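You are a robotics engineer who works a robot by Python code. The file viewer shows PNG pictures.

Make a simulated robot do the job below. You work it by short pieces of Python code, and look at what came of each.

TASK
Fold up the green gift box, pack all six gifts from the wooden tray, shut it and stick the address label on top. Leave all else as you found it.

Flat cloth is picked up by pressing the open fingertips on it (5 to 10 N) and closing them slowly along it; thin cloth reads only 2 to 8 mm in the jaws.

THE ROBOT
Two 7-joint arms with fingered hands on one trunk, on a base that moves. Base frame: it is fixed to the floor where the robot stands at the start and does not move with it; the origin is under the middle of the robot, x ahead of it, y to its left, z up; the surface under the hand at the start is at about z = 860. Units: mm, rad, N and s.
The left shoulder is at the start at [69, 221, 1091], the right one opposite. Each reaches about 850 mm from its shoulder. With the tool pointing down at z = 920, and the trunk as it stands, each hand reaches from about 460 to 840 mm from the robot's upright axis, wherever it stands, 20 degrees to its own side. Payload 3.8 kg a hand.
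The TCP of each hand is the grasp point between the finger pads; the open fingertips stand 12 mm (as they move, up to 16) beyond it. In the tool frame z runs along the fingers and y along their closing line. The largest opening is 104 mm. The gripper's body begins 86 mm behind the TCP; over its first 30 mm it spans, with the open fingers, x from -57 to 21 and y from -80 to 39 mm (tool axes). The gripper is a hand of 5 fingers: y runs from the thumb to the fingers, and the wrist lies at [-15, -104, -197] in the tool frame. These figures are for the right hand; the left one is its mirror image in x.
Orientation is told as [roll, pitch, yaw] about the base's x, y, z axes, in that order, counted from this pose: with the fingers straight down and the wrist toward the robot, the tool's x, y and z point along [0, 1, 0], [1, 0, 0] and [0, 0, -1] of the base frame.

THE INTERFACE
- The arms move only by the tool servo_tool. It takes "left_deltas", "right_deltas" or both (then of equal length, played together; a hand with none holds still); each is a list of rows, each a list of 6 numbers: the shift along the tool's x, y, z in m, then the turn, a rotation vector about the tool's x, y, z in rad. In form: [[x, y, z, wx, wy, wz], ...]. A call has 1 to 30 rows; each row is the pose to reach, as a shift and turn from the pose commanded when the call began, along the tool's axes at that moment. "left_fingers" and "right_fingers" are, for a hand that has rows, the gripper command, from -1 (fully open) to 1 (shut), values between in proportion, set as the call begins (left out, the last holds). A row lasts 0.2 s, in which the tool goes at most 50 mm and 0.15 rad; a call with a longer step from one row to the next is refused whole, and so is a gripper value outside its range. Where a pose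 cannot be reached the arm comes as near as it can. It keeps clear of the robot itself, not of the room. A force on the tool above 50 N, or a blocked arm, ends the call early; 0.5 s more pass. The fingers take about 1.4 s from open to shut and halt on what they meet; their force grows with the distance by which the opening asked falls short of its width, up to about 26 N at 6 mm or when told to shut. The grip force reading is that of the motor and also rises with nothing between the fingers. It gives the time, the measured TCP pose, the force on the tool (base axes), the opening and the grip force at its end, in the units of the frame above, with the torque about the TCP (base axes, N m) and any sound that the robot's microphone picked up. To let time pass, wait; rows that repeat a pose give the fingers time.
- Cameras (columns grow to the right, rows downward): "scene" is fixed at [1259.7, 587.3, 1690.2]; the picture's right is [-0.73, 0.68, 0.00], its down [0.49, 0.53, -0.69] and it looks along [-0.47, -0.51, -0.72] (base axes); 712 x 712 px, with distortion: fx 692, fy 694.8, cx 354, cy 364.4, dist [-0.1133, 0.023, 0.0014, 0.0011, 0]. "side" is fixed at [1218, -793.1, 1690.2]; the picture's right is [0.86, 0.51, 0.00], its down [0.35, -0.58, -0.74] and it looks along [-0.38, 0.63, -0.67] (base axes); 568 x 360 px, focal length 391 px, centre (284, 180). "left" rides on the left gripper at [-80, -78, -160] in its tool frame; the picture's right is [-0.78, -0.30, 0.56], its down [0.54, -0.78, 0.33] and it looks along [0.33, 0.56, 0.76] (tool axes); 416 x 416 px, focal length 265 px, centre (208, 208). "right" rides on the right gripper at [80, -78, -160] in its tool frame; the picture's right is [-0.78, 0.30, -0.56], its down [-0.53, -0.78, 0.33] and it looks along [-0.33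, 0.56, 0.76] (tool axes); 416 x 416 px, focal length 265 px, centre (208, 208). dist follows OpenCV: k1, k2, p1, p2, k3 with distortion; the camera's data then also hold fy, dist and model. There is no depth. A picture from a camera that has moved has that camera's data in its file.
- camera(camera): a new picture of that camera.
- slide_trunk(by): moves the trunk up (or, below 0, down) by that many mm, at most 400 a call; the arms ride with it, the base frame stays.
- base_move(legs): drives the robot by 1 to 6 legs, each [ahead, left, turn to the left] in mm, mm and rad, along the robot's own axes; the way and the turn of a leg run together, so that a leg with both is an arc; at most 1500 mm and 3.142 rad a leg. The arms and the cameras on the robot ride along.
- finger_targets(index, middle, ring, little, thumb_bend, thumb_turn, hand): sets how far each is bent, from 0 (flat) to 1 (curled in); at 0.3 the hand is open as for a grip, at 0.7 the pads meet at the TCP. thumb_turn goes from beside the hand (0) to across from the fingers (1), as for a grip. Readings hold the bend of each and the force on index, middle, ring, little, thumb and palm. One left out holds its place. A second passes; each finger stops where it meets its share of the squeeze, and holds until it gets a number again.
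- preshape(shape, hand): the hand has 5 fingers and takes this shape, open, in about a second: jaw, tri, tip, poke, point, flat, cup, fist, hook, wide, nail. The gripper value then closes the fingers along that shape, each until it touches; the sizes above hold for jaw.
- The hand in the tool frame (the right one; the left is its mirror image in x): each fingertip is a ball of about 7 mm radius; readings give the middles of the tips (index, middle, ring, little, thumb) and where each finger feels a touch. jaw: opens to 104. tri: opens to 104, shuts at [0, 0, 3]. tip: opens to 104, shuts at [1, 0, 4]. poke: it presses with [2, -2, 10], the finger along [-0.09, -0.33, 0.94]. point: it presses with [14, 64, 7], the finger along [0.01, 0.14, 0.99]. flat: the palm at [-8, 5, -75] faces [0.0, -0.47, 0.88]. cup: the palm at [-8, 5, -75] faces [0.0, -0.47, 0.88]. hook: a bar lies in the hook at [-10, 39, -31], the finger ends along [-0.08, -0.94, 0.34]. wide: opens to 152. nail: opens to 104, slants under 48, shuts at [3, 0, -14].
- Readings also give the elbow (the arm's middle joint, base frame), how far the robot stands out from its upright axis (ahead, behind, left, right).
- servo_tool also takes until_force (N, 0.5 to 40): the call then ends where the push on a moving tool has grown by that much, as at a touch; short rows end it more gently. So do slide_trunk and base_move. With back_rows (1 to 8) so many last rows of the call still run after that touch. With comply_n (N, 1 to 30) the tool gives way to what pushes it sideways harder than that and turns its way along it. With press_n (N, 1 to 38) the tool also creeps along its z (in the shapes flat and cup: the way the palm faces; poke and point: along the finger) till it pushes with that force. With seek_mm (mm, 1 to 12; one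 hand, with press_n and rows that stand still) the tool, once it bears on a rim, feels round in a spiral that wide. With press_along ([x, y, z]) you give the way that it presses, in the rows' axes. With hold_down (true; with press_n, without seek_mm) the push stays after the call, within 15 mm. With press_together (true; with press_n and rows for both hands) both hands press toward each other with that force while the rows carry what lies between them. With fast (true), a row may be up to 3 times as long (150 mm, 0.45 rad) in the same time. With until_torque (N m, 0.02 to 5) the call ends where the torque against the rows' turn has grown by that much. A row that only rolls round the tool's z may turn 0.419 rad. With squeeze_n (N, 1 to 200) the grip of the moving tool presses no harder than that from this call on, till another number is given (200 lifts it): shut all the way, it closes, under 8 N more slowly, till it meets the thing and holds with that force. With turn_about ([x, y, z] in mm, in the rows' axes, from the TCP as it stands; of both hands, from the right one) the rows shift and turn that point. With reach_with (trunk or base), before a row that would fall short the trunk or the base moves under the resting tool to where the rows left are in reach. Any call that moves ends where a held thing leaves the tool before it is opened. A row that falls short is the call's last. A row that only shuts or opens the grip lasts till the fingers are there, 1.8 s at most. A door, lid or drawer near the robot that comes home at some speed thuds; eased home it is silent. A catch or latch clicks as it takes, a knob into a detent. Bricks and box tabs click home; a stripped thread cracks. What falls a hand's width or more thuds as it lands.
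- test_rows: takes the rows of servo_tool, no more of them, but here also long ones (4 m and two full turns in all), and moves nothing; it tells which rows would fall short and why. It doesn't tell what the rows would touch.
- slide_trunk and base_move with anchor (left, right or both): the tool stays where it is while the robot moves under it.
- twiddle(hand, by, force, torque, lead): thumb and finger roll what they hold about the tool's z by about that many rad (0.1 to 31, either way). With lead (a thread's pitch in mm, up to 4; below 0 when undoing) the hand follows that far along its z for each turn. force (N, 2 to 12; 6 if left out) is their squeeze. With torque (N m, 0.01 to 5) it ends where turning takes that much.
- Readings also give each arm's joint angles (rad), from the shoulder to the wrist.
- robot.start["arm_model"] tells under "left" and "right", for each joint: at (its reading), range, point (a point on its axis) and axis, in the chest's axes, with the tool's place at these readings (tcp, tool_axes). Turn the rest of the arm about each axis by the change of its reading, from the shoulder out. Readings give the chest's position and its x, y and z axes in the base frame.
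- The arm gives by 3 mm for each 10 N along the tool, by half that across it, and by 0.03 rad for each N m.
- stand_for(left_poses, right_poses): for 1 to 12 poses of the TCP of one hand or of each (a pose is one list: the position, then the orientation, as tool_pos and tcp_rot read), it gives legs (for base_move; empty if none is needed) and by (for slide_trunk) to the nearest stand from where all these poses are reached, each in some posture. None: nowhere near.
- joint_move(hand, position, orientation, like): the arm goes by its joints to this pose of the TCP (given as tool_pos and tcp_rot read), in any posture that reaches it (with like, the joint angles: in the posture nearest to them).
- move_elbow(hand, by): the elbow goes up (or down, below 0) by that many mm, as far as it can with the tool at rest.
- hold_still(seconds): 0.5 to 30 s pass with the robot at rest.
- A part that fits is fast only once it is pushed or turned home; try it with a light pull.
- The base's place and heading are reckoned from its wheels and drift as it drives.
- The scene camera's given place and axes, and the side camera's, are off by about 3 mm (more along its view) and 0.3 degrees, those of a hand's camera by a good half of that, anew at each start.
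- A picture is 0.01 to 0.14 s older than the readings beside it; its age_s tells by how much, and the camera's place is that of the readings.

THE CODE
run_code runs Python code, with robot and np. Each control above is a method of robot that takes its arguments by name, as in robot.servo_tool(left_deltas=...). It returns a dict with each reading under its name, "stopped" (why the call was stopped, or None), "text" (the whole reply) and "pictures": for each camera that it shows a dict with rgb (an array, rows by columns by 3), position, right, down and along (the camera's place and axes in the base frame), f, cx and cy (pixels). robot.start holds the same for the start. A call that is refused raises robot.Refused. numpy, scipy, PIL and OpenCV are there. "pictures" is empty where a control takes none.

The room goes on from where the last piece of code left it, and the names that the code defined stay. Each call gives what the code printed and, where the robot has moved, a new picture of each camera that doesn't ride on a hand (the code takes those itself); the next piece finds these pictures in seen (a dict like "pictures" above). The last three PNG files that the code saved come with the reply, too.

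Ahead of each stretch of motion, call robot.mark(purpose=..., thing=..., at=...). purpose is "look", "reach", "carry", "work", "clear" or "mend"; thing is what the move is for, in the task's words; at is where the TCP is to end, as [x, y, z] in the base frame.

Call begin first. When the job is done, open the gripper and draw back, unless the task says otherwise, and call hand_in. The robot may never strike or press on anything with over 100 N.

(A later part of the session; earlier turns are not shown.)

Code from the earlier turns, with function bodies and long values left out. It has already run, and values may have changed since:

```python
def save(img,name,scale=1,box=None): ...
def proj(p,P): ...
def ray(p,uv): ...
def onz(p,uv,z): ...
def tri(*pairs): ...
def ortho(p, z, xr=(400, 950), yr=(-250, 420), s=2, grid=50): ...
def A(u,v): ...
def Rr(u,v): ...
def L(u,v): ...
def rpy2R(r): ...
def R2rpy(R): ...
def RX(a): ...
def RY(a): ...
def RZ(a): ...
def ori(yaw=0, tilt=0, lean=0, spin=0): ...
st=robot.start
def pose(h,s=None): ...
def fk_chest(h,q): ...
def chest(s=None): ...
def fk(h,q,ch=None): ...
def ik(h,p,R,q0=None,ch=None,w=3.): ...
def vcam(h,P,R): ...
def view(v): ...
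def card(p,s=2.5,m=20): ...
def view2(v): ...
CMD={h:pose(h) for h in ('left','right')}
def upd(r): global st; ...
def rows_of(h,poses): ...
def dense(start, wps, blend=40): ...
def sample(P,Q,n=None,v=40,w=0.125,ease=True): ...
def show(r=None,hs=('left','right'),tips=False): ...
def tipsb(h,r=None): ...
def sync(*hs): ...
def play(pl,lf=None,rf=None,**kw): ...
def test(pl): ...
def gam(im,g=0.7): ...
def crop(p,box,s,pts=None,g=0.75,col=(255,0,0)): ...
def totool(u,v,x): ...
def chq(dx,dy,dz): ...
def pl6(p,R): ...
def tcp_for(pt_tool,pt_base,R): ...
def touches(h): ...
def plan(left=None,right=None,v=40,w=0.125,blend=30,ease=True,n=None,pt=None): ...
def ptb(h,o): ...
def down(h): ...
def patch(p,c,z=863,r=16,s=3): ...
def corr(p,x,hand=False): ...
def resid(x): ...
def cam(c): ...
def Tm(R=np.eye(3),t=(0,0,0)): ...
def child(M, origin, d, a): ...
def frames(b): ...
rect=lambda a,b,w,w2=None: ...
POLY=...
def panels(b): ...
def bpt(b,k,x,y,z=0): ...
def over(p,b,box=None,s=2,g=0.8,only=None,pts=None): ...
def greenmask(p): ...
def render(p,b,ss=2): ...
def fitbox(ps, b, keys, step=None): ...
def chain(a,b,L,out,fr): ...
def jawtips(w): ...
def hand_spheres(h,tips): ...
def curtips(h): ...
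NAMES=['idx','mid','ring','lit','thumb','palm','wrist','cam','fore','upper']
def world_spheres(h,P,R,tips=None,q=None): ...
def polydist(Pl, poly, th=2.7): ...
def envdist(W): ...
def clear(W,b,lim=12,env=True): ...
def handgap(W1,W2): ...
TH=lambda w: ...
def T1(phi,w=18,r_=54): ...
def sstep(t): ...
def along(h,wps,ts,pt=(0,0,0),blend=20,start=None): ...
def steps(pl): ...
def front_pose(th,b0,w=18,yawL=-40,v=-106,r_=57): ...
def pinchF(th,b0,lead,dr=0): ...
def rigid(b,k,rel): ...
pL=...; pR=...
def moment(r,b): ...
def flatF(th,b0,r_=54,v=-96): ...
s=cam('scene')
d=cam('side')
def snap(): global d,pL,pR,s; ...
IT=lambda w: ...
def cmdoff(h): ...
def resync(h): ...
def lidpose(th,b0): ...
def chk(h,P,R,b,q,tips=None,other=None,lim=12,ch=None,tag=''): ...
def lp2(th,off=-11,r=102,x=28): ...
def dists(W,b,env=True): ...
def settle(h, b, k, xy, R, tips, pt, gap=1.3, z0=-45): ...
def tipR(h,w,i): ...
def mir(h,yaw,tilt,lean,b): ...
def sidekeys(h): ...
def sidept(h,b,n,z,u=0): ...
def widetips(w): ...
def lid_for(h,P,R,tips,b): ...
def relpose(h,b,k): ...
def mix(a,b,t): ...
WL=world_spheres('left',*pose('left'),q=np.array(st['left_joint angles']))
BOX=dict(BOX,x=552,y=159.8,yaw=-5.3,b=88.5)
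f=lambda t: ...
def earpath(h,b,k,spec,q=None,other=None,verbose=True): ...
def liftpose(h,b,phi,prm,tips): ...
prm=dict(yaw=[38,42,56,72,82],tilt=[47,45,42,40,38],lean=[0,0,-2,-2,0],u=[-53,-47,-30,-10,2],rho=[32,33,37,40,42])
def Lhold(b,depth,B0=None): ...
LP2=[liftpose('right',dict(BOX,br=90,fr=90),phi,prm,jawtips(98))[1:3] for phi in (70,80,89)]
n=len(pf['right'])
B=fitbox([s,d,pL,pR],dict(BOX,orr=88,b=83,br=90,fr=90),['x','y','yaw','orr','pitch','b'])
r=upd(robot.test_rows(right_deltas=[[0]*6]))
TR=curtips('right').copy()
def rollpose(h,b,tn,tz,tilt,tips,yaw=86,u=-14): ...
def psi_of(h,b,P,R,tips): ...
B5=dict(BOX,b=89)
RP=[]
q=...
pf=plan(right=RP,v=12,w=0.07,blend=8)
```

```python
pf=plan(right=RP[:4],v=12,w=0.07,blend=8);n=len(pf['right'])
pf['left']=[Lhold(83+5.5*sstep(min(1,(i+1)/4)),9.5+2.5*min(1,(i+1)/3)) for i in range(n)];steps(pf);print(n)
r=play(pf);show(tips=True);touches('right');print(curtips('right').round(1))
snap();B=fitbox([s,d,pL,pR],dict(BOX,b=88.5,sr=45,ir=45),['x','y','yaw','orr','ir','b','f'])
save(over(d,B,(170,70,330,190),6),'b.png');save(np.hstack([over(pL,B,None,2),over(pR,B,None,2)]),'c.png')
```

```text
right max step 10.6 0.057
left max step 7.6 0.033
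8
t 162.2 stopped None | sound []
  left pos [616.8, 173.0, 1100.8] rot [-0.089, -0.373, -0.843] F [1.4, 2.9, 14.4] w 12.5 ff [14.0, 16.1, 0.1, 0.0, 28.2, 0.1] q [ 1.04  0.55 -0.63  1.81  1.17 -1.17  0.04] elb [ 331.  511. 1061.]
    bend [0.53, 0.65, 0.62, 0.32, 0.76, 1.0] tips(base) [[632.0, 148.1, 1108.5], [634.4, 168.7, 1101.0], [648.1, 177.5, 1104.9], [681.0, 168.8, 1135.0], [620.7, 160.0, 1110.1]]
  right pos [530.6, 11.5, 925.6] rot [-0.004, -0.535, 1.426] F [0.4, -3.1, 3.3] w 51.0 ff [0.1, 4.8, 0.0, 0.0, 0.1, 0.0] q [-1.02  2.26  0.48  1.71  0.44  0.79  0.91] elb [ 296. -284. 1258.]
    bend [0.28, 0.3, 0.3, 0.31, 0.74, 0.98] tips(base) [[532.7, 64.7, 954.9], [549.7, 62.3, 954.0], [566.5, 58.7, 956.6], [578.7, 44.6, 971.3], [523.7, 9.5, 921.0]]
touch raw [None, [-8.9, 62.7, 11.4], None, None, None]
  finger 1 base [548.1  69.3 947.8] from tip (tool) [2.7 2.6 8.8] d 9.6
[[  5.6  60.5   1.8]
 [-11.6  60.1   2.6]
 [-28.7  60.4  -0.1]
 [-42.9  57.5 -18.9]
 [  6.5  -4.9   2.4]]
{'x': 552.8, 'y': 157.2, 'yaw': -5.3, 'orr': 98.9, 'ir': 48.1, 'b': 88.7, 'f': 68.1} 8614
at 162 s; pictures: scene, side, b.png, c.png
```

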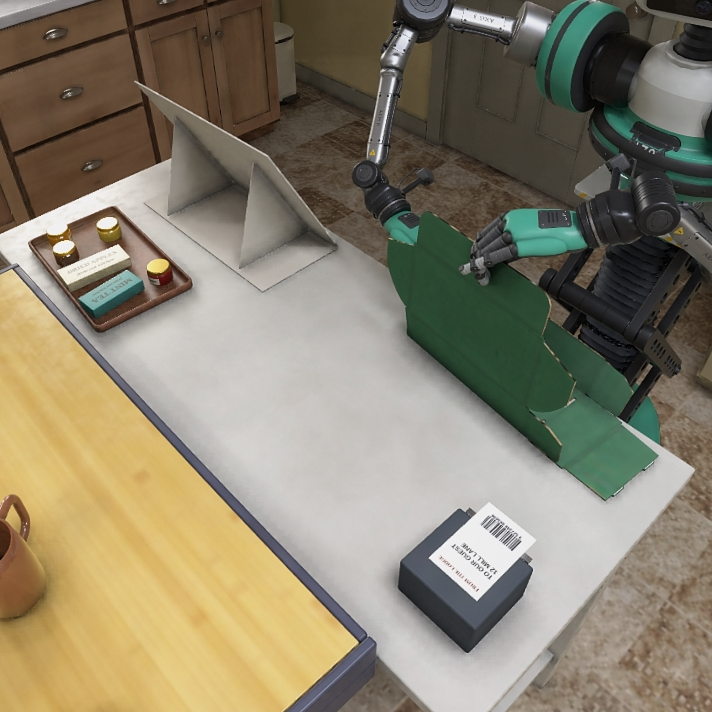

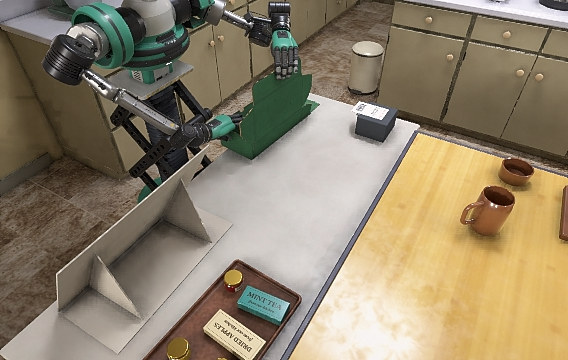

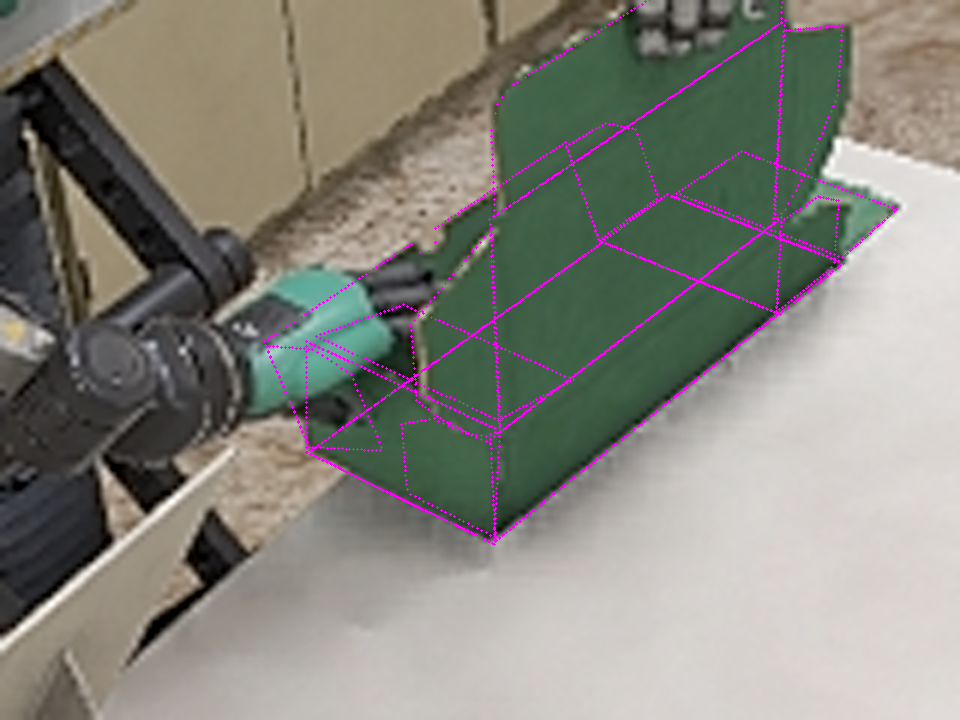

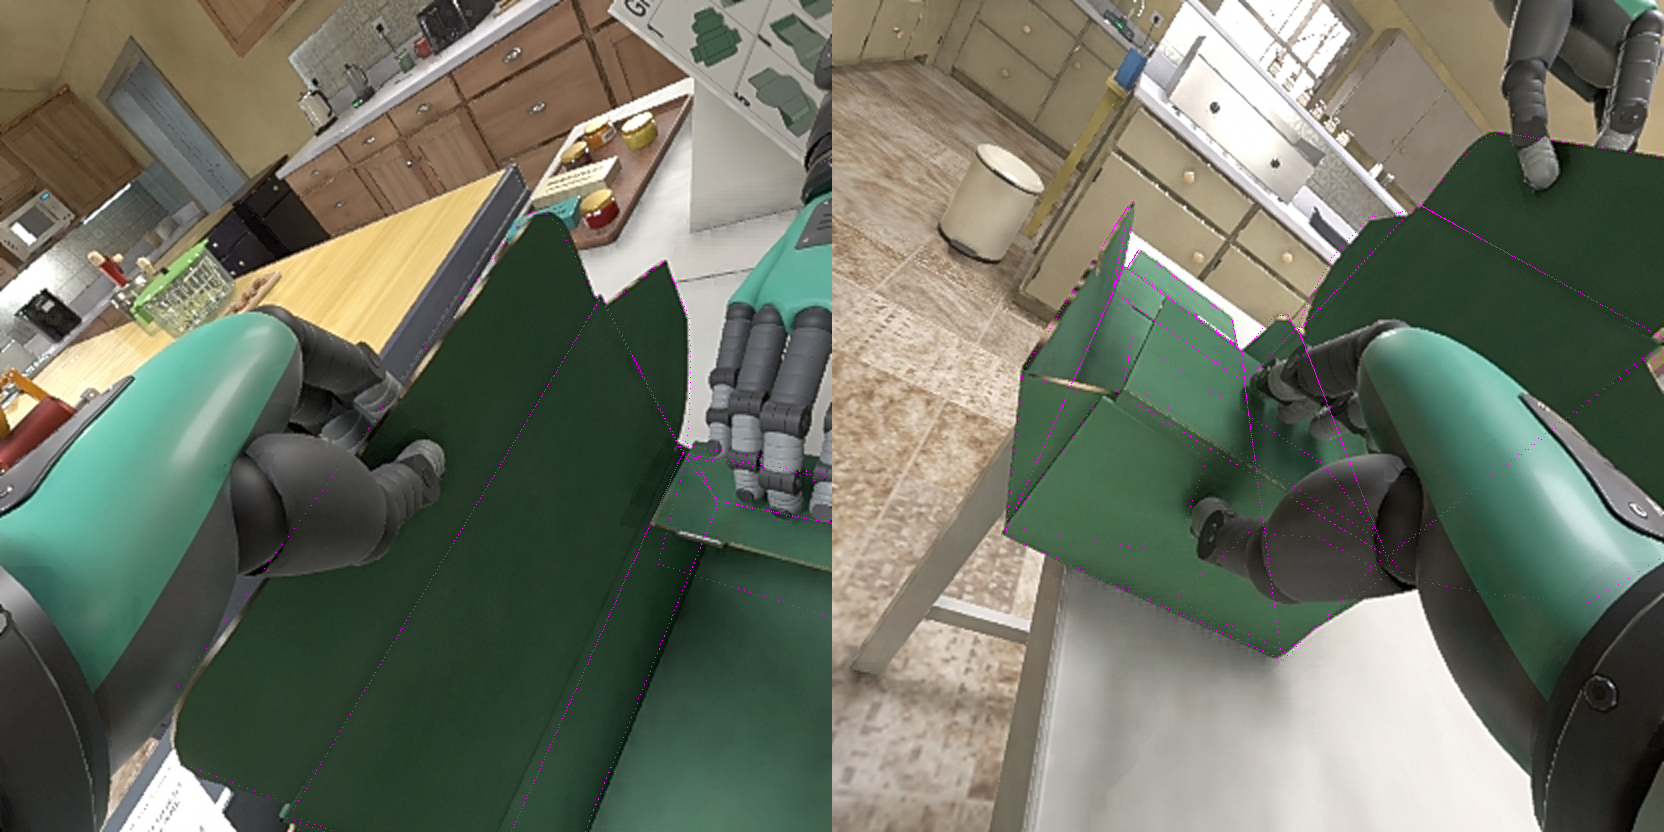

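```python
save(over(pR,None,(60,80,260,300),5),'c.png');save(over(pR,B,(60,80,260,300),5,only=['front','fr','or','ir','sr']),'b.png');save(over(pL,None,(296,170,416,330),6),'a.png')
```

```text
at 162 s; pictures: c.png, b.png, a.png
```

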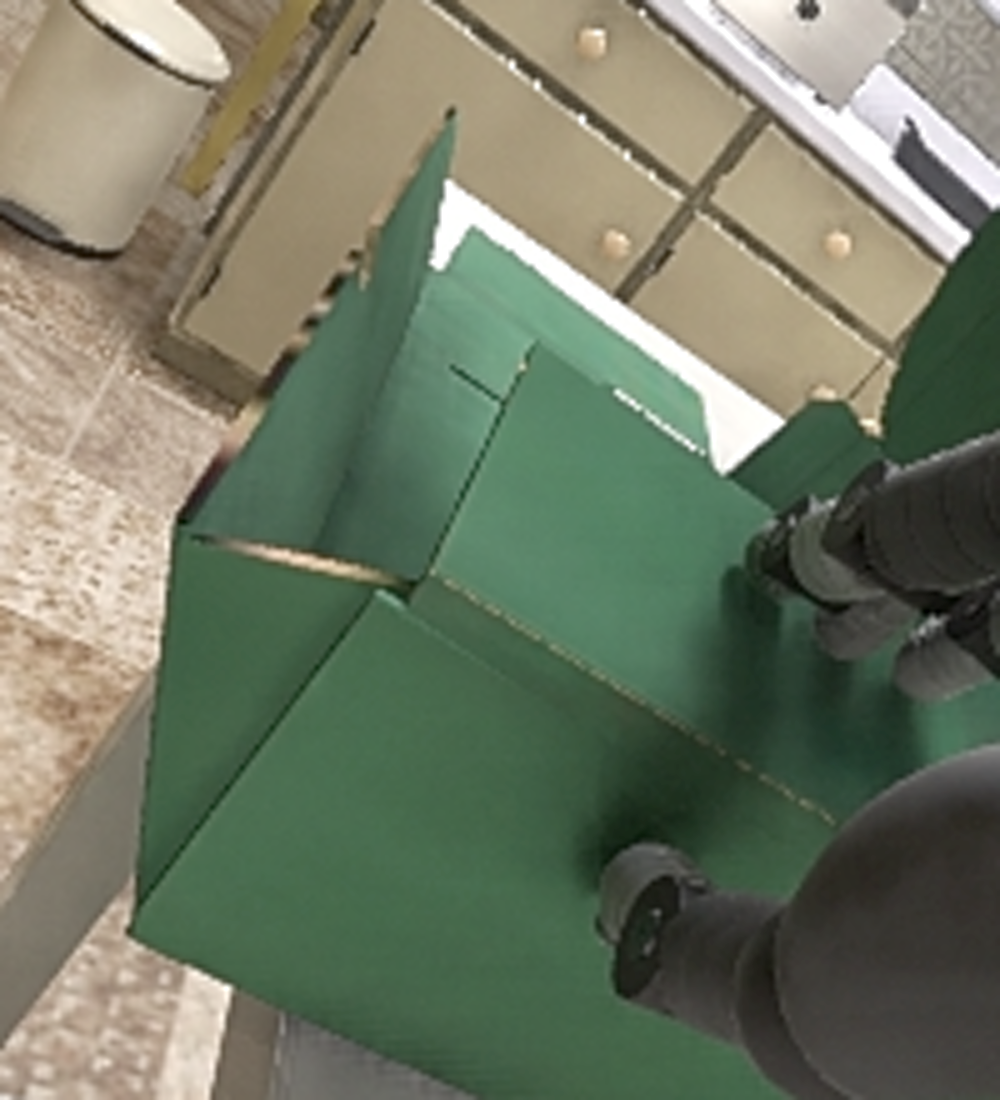

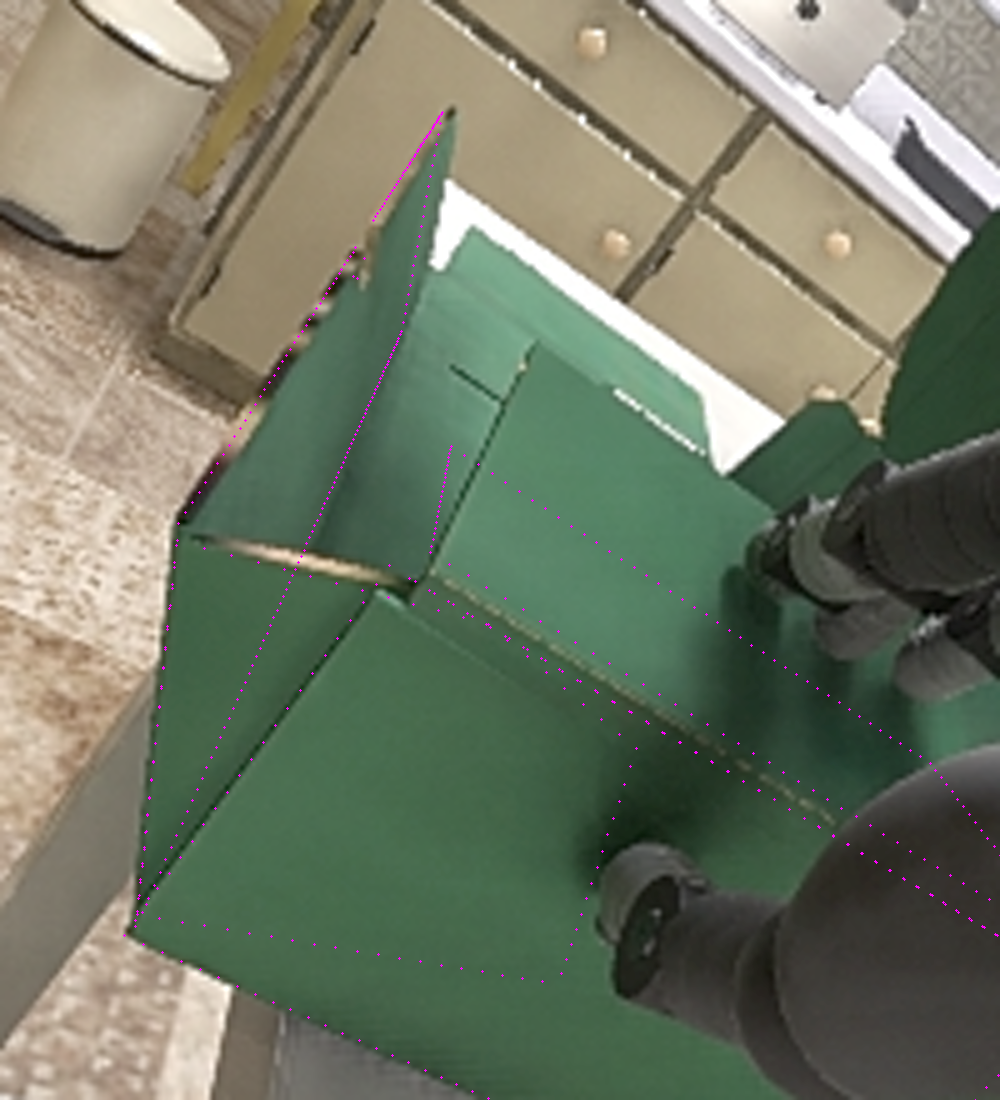

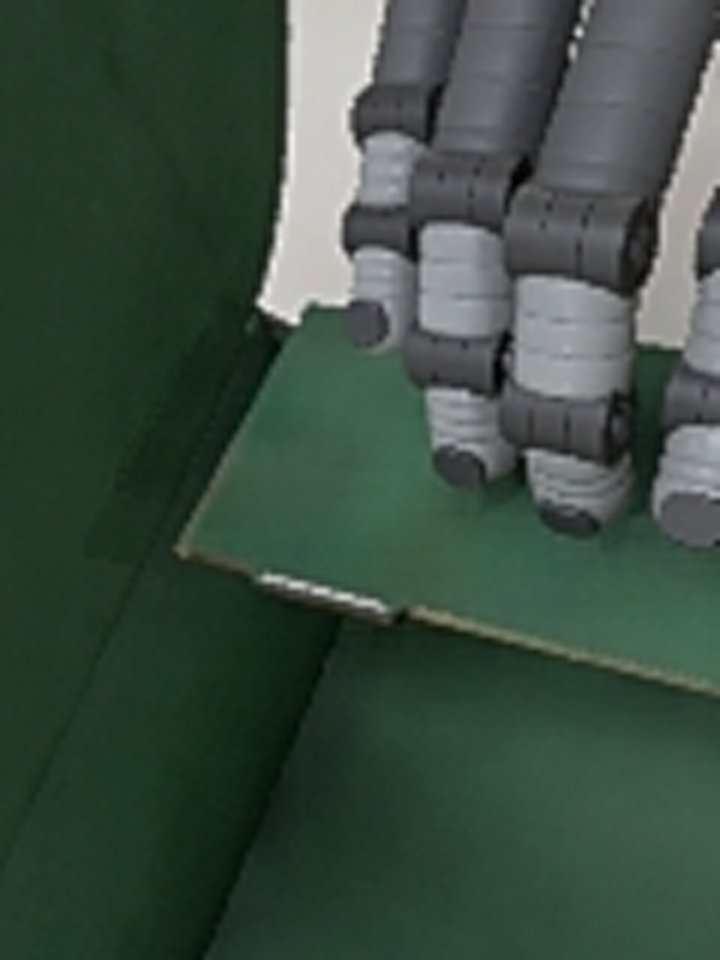

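```python
pf=plan(right=RP[4:],v=8,w=0.06,blend=8);steps(pf);print(len(pf['right']))
r=play(pf);show(tips=True);touches('right');print(curtips('right').round(1))
snap();B=fitbox([s,d,pL,pR],dict(B,sr=30,ir=100,orr=92),['x','y','yaw','orr','ir','b','f'])
save(over(d,B,(170,70,330,190),6),'b.png');save(np.hstack([over(pL,B,None,2),over(pR,B,None,2)]),'c.png');save(over(pR,None,(40,60,280,300),4),'a.png')
```

```text
right max step 2.7 0.057
9
t 164.3 stopped None | sound []
  left pos [614.3, 172.1, 1099.0] rot [-0.085, -0.368, -0.842] F [1.7, 6.4, 12.6] w 12.4 ff [13.7, 16.8, 0.0, 0.1, 28.5, 0.0] q [ 1.03  0.56 -0.63  1.81  1.17 -1.17  0.03] elb [ 330.  511. 1063.]
    bend [0.53, 0.65, 0.62, 0.32, 0.76, 1.0] tips(base) [[629.5, 147.2, 1106.6], [631.9, 167.8, 1099.2], [645.6, 176.6, 1103.1], [678.5, 167.8, 1133.2], [617.5, 159.5, 1108.3]]
  right pos [531.9, 14.5, 931.1] rot [-0.023, -0.209, 1.427] F [-5.7, -18.3, 44.0] w 53.1 ff [12.1, 28.4, 2.1, 0.0, 0.0, 0.0] q [-0.84  2.44  0.4   1.79  0.2   0.58  1.24] elb [ 304. -252. 1312.]
    bend [0.26, 0.26, 0.3, 0.31, 0.74, 0.98] tips(base) [[534.6, 76.5, 942.3], [551.3, 76.9, 944.6], [567.8, 68.1, 944.2], [581.4, 60.0, 962.5], [524.9, 11.2, 927.6]]
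touch raw [[5.3, 62.7, 5.0], [-6.3, 69.2, 6.4], [-27.3, 58.7, 5.3], None, None]
  finger 0 base [535.7  77.  939.1] from tip (tool) [-0.9  0.   3.3] d 3.4
  finger 1 base [548.2  81.9 939.3] from tip (tool) [4.  3.3 6. ] d 7.9
  finger 2 base [567.4  68.4 938.7] from tip (tool) [ 0.6 -0.9  5.4] d 5.5
[[  6.2  62.7   1.7]
 [-10.3  65.9   0.4]
 [-27.9  59.6  -0.1]
 [-42.9  57.5 -18.9]
 [  6.5  -4.9   2.4]]
{'x': 553.1, 'y': 157.9, 'yaw': -5.4, 'orr': 94.3, 'ir': 99.0, 'b': 89.6, 'f': 69.7} 7059
at 164 s; pictures: scene, side, b.png, c.png, a.png
```

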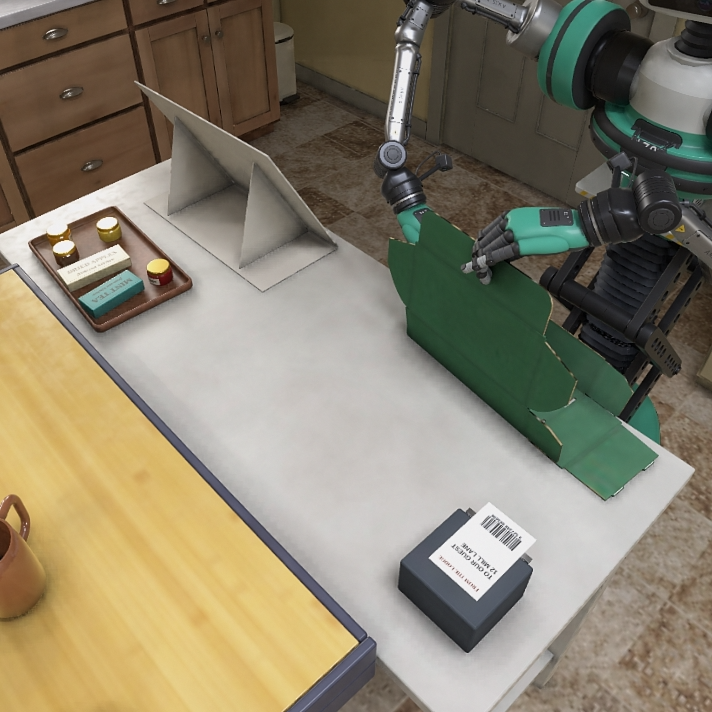

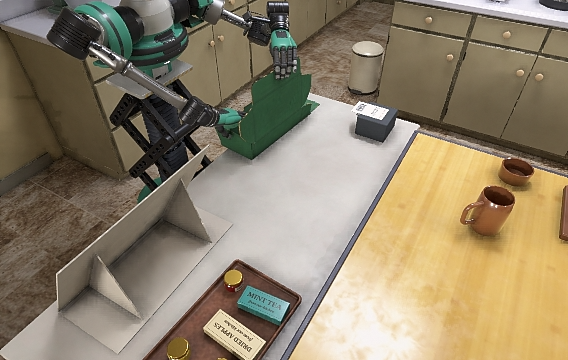

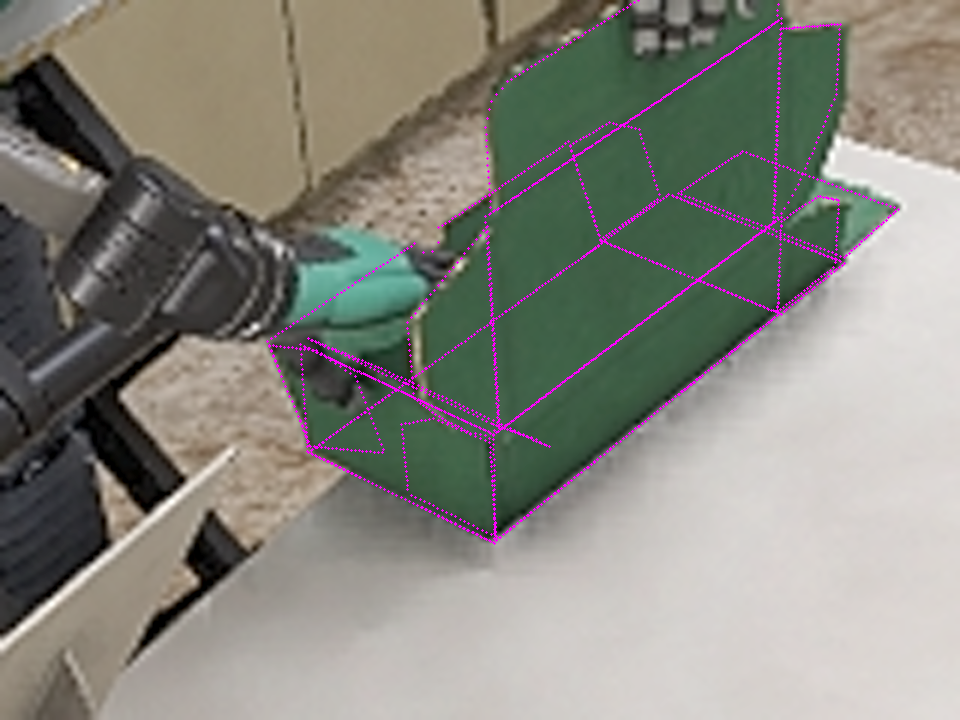

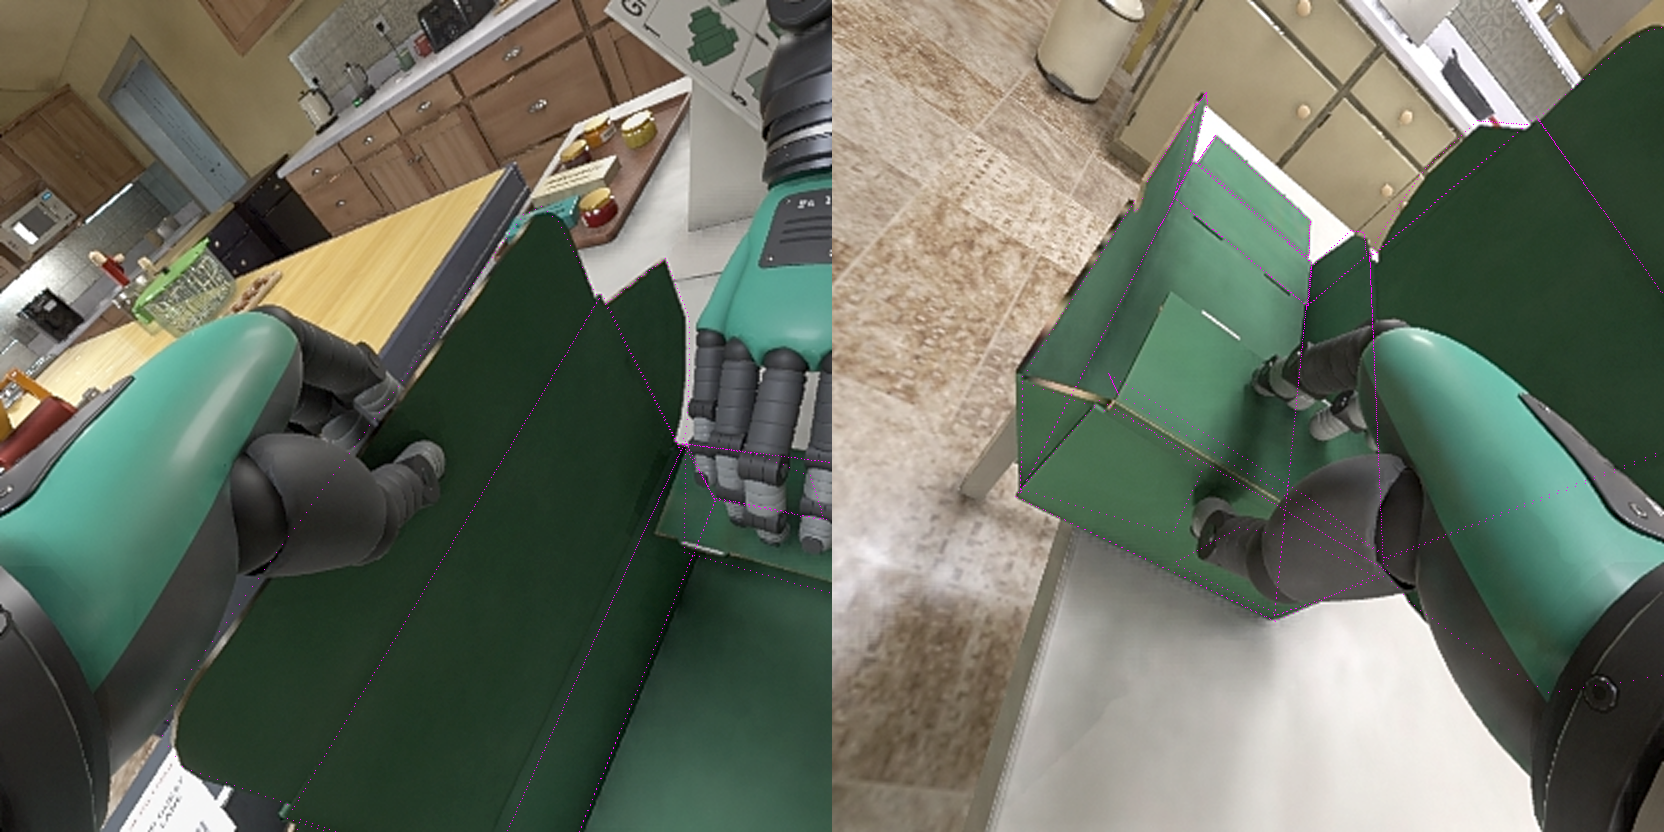

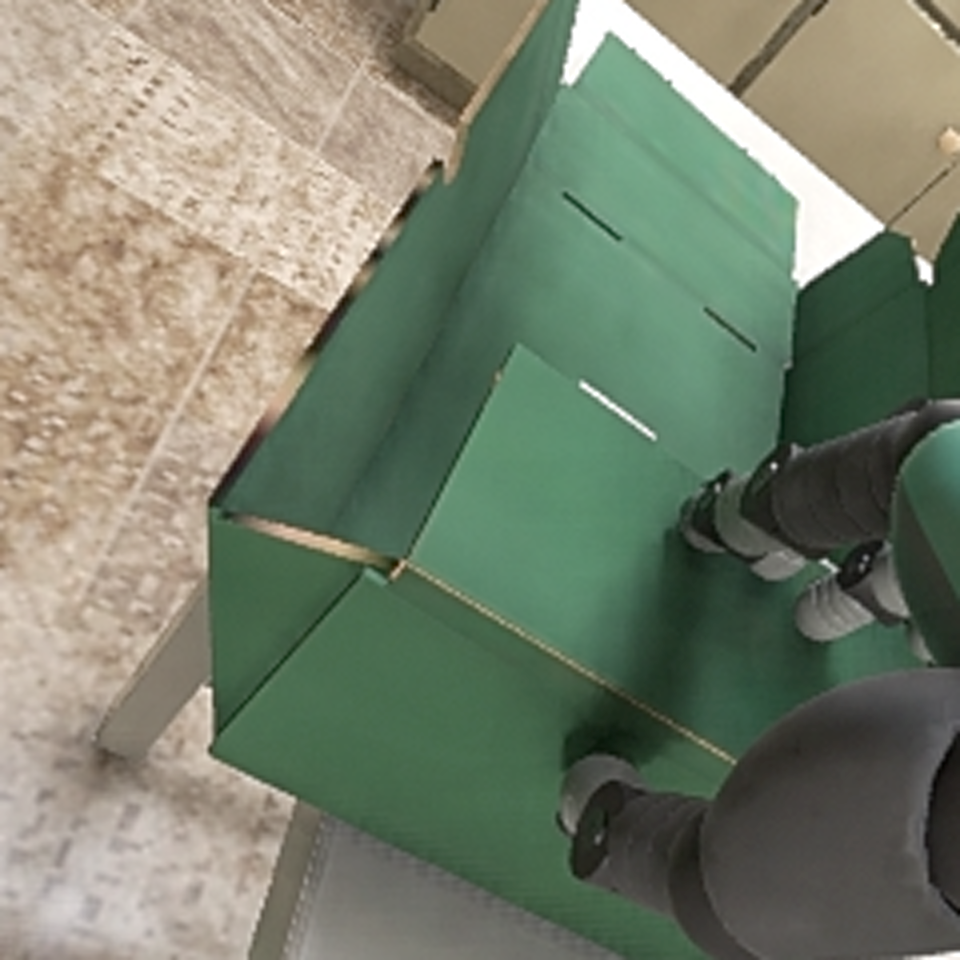

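```python
Pb,Rb_=rollpose('right',B5,-18,58,30,TR,87,-14)
pf=plan(right=[(Pb,Rb_)],n=6);steps(pf)
robot.mark(purpose='mend',thing='right inner wall of the gift box',at=Pb.round().tolist())
r=play(pf);show(tips=True);touches('right');print(curtips('right').round(1))
snap();B=fitbox([s,d,pL,pR],dict(B,sr=20,ir=70,orr=86,f=73),['x','y','yaw','orr','ir','b','f'])
save(np.hstack([over(pL,B,None,2),over(pR,B,None,2)]),'c.png');save(over(pR,None,(40,60,280,300),4),'a.png')
```

```text
right max step 5.1 0.097
t 166.0 stopped None | sound []
  left pos [617.3, 172.9, 1100.2] rot [-0.094, -0.372, -0.842] F [0.4, 1.7, 12.8] w 13.2 ff [14.7, 15.4, 0.0, 0.0, 28.8, 0.0] q [ 1.05  0.55 -0.63  1.82  1.17 -1.18  0.04] elb [ 333.  511. 1060.]
    bend [0.53, 0.66, 0.62, 0.32, 0.76, 1.0] tips(base) [[633.0, 147.2, 1107.9], [634.9, 169.1, 1101.6], [648.7, 177.4, 1104.2], [681.7, 168.7, 1134.2], [620.8, 160.5, 1110.5]]
  right pos [528.1, 6.0, 928.1] rot [-0.007, -0.528, 1.429] F [0.0, -0.9, 0.2] w 51.8 ff [0.1, 0.8, 0.1, 0.0, 0.4, 0.0] q [-1.04  2.19  0.55  1.72  0.31  0.77  0.99] elb [ 281. -299. 1247.]
    bend [0.27, 0.3, 0.3, 0.31, 0.74, 0.98] tips(base) [[530.2, 60.5, 957.3], [545.9, 57.8, 955.1], [563.0, 52.9, 958.4], [576.1, 39.6, 973.7], [521.3, 3.9, 923.5]]
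touch raw [None, [-10.4, 59.6, 9.8], None, None, [7.5, 2.0, 4.9]]
  finger 1 base [546.4  60.3 949.7] from tip (tool) [-0.1 -0.5  5.9] d 5.9
  finger 4 base [521.3  11.2 924.8] from tip (tool) [1.  6.9 2.5] d 7.4
[[  5.6  61.6   2.1]
 [-10.3  60.1   3.9]
 [-27.9  59.6  -0.1]
 [-42.9  57.5 -18.9]
 [  6.5  -4.9   2.4]]
{'x': 552.9, 'y': 157.2, 'yaw': -5.3, 'orr': 89.9, 'ir': 73.0, 'b': 88.7, 'f': 68.6} 8832
at 166 s; pictures: scene, side, c.png, a.png
```

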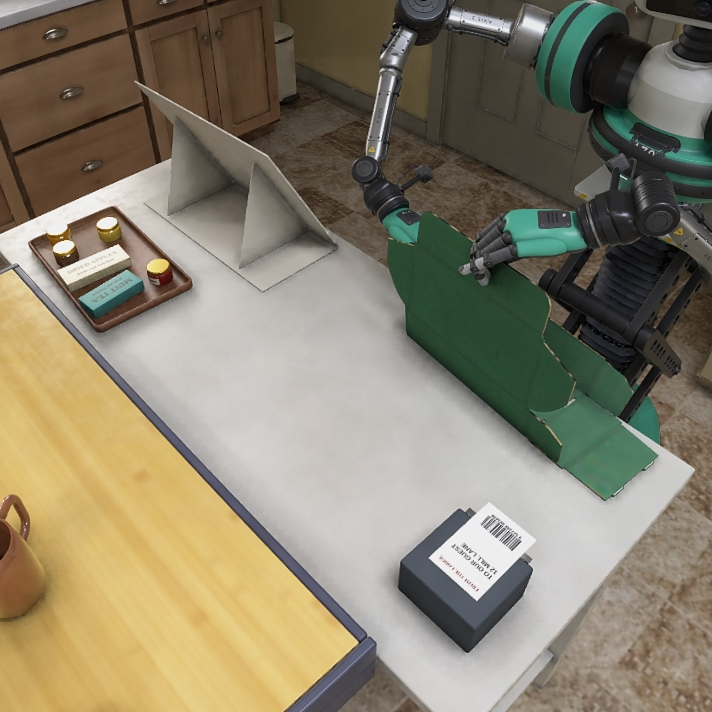

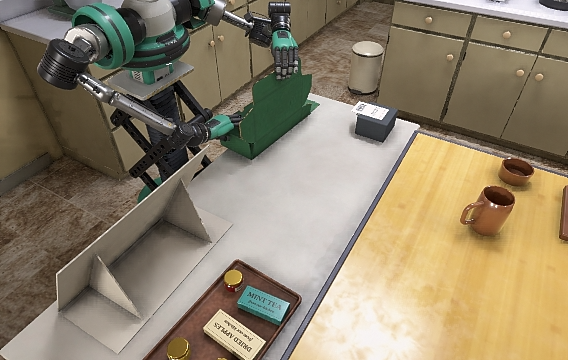

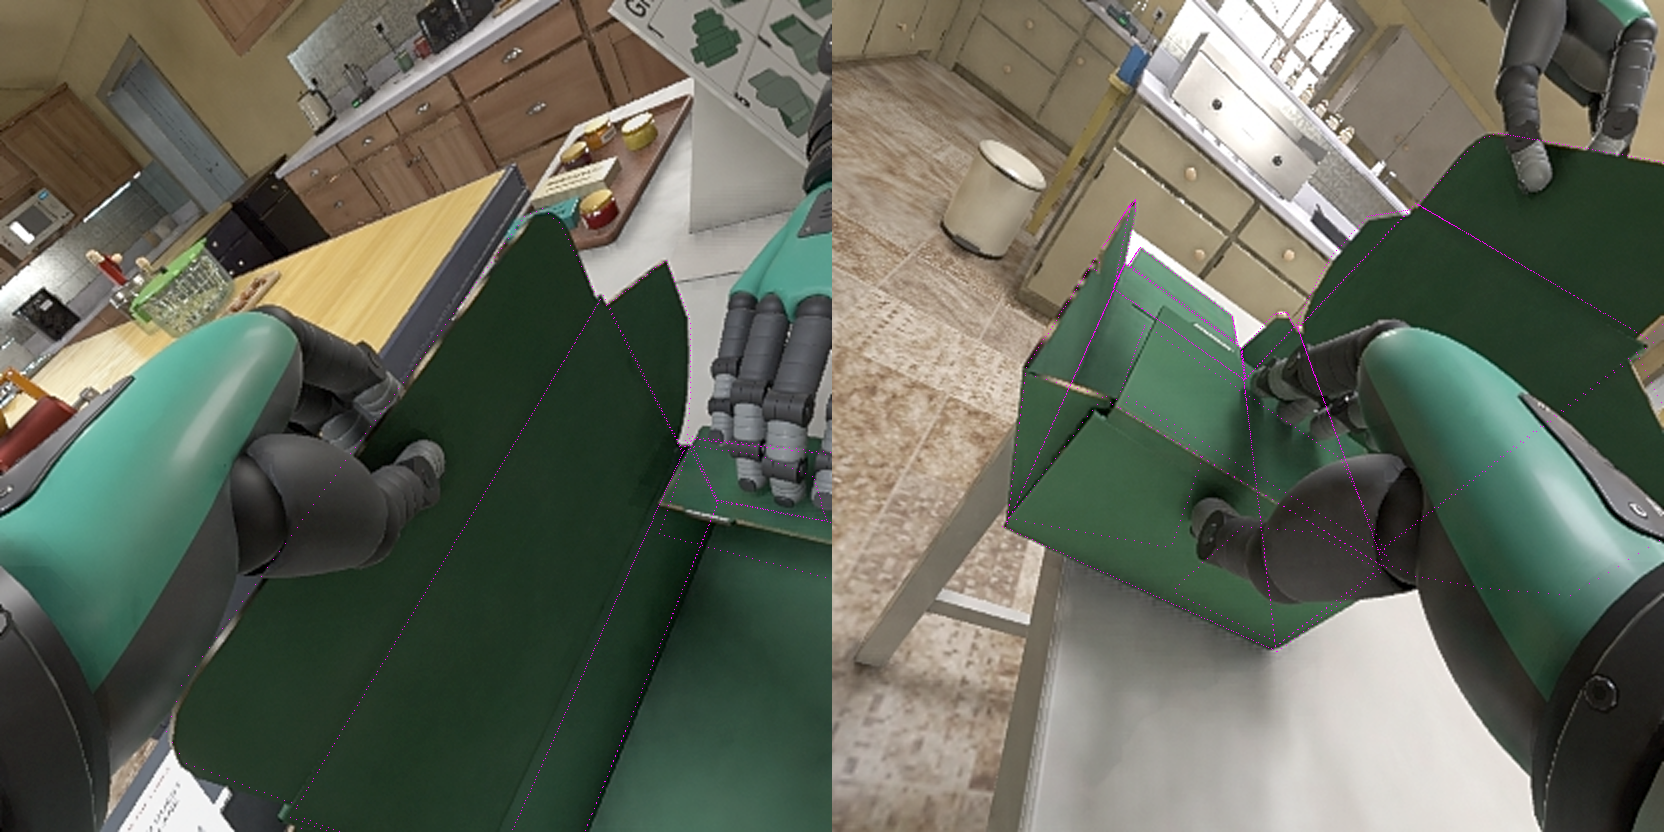

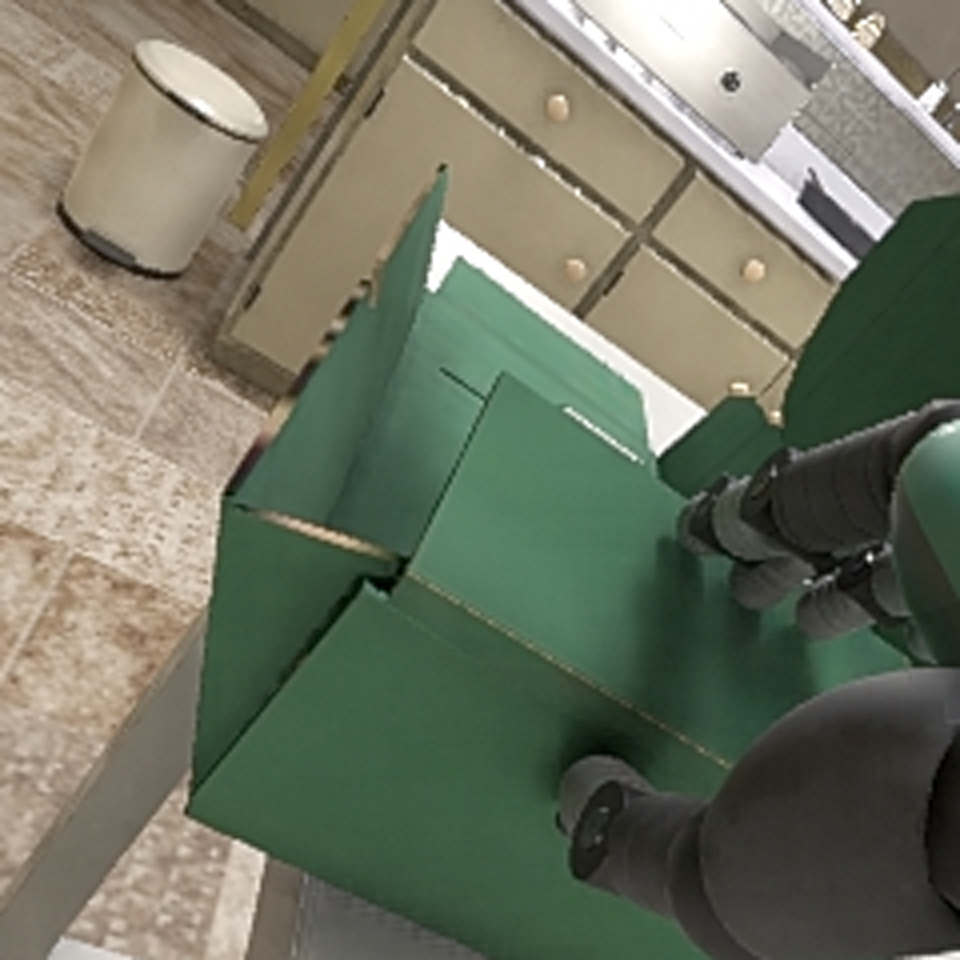

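```python
BOX.update(x=552.5,y=158,yaw=-5.35,f=68.6,b=88.7)
def boxray(p,uv,b,axis,val):
    o,dv=ray(p,uv);Fi=np.linalg.inv(frames(b)['base']);o=(Fi@np.r_[o,1])[:3];dv=Fi[:3,:3]@dv;X=o+dv*(val-o[axis])/dv[axis];return X
def px(x,y,box=(40,60),s=4):return ((x+.5)/s-.5+box[0],(y+.5)/s-.5+box[1])
for nm,xy,u in (('outer top corner',(365,582),-69.5),('strip bottom',(390,597),-65),('inner hinge',(408,572),-65),('inner tip',(502,372),-62),('bottom corner',(190,810),-70.5)):
    X=boxray(pR,px(*xy),BOX,0,u);print(nm,'n',round(X[1]+139.5,1),'z',round(X[2],1))
for nm,xy in (('front top corner',(225,495)),('ear top a',(245,508)),('ear top b',(330,538)),('ear top c',(405,560)),('bottom',(190,810))):
    print(nm,[boxray(pR,px(*xy),BOX,1,-139.5+n).round(1).tolist() for n in (0,3,6)])
print(boxray(pR,px(190,810),BOX,2,-2.7))
Fi=np.linalg.inv(frames(BOX)['base'])
for pt in ([546.4,60.3,949.7],[521.3,11.2,924.8]):X=Fi@np.r_[pt,1];print('touch u',X[0].round(1),'n',(X[1]+139.5).round(1),'z',X[2].round(1))
save(over(pR,None,(100,170,180,230),12,g=.6),'a.png');save(over(d,None,(190,90,300,170),9,g=.6),'b.png')
```

```text
outer top corner n -3.4 z 67.5
strip bottom n -4.9 z 68.4
inner hinge n -3.7 z 73.7
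inner tip n 64.2 z 87.9
bottom corner n -10.2 z 11.3
front top corner [[-94.9, -139.5, 66.2], [-94.9, -136.5, 64.3], [-94.8, -133.5, 62.4]]
ear top a [[-91.3, -139.5, 66.0], [-91.2, -136.5, 64.1], [-91.1, -133.5, 62.2]]
ear top b [[-77.8, -139.5, 69.3], [-77.5, -136.5, 67.5], [-77.1, -133.5, 65.6]]
ear top c [[-65.9, -139.5, 73.1], [-65.3, -136.5, 71.4], [-64.7, -133.5, 69.6]]
bottom [[-68.7, -139.5, 0.6], [-68.2, -136.5, -2.6], [-67.7, -133.5, -5.7]]
[ -68.17 -136.37   -2.7 ]
touch u 3.0 n 41.7 z 86.7
touch u -17.4 n -9.6 z 61.8
at 166 s; pictures: a.png, b.png
```

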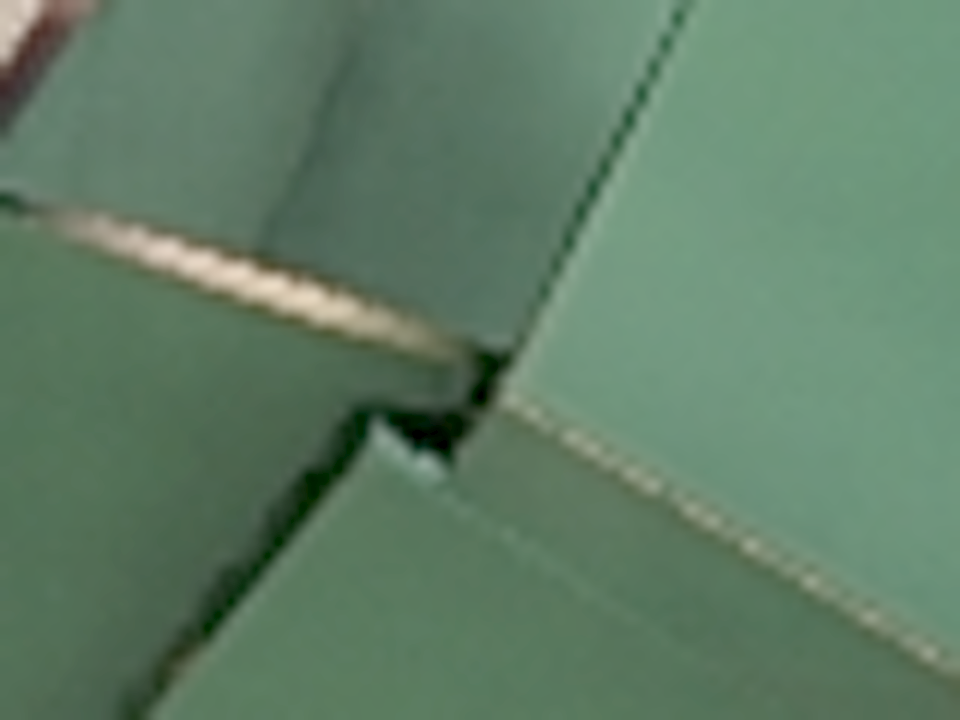

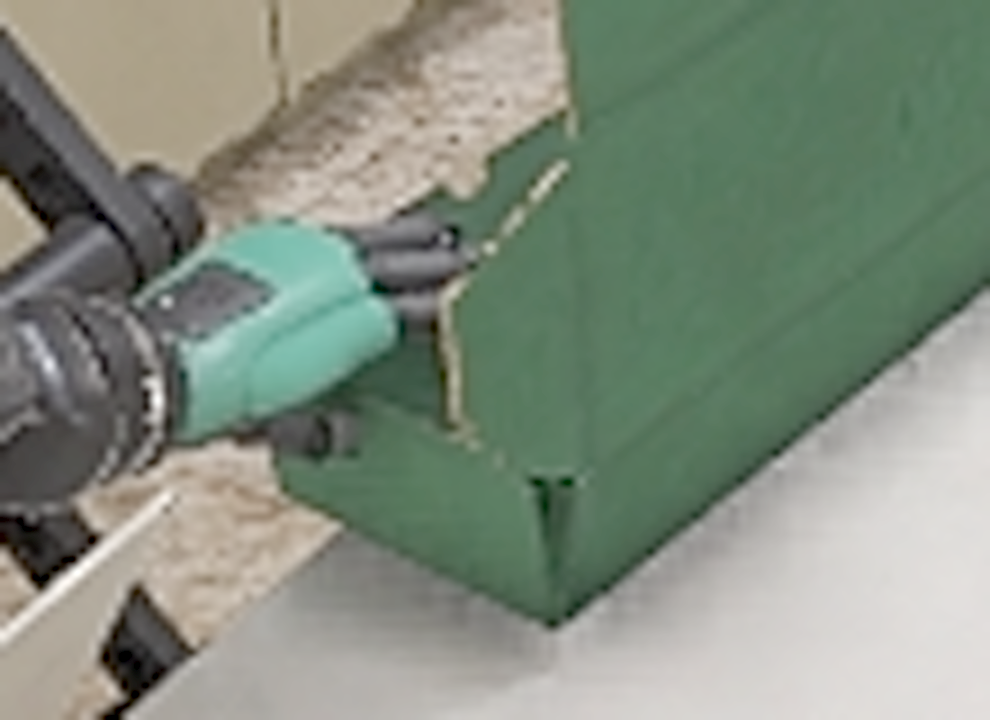

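```python
robot.mark(purpose='mend',thing='right side wall of the gift box (hold it down)',at=CMD['right'][0].round().tolist())
r=upd(robot.finger_targets(hand='right',index=0.46,middle=0.46,ring=0.46,little=0.46));show(tips=True);touches('right');print(curtips('right').round(1))
Fi=np.linalg.inv(frames(BOX)['base'])
def unz(P,b=None,h='right'):
    X=(np.linalg.inv(frames(b or BOX)['base'])@np.c_[np.atleast_2d(P),np.ones(len(np.atleast_2d(P)))].T).T[:,:3];X[:,1]=139.5+X[:,1]*(1 if h=='right' else -1);return X.round(1)
print(unz(tipsb('right')))
snap();save(np.hstack([over(pL,None,None,2),over(pR,None,None,2)]),'c.png');save(over(pR,None,(40,60,280,300),4),'a.png')
```

```text
t 167.2 stopped None | sound []
  left pos [617.3, 172.8, 1100.3] rot [-0.092, -0.37, -0.844] F [0.6, 1.9, 12.9] w 13.2 ff [14.9, 15.4, 0.1, 0.0, 28.9, 0.0] q [ 1.05  0.55 -0.63  1.82  1.17 -1.18  0.04] elb [ 332.  510. 1062.]
    bend [0.53, 0.66, 0.62, 0.32, 0.76, 1.0] tips(base) [[632.5, 148.0, 1107.7], [634.9, 168.9, 1101.7], [648.7, 177.2, 1104.3], [681.6, 168.4, 1134.3], [620.8, 160.4, 1110.5]]
  right pos [528.0, 5.8, 928.4] rot [-0.007, -0.528, 1.429] F [-0.7, -0.7, 1.2] w 38.1 ff [0.1, 1.4, 0.2, 0.1, 1.5, 0.1] q [-1.04  2.19  0.55  1.72  0.31  0.78  0.99] elb [ 281. -299. 1247.]
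    bend [0.32, 0.38, 0.45, 0.46, 0.77, 1.0] tips(base) [[528.5, 57.2, 955.1], [544.4, 47.2, 948.8], [559.5, 35.5, 947.2], [574.4, 28.9, 960.1], [525.9, 8.5, 934.5]]
touch raw [None, [-9.1, 49.4, 12.1], None, None, [2.9, 8.3, 0.4]]
  finger 1 base [544.   52.7 942.9] from tip (tool) [1.2 1.7 7.8] d 8.1
  finger 4 base [526.2  13.5 932.2] from tip (tool) [0.5 3.2 4.5] d 5.5
[[  6.8  57.5   2.6]
 [-10.3  47.7   4.3]
 [-27.   38.7   1. ]
 [-42.8  41.4 -12.3]
 [  2.4   5.1  -4.1]]
[[-14.5  37.   92.1]
 [  2.2  28.5  85.8]
 [ 18.4  18.2  84.2]
 [ 33.9  13.   97.1]
 [-12.5 -11.9  71.5]]
at 167 s; pictures: scene, side, c.png, a.png
```

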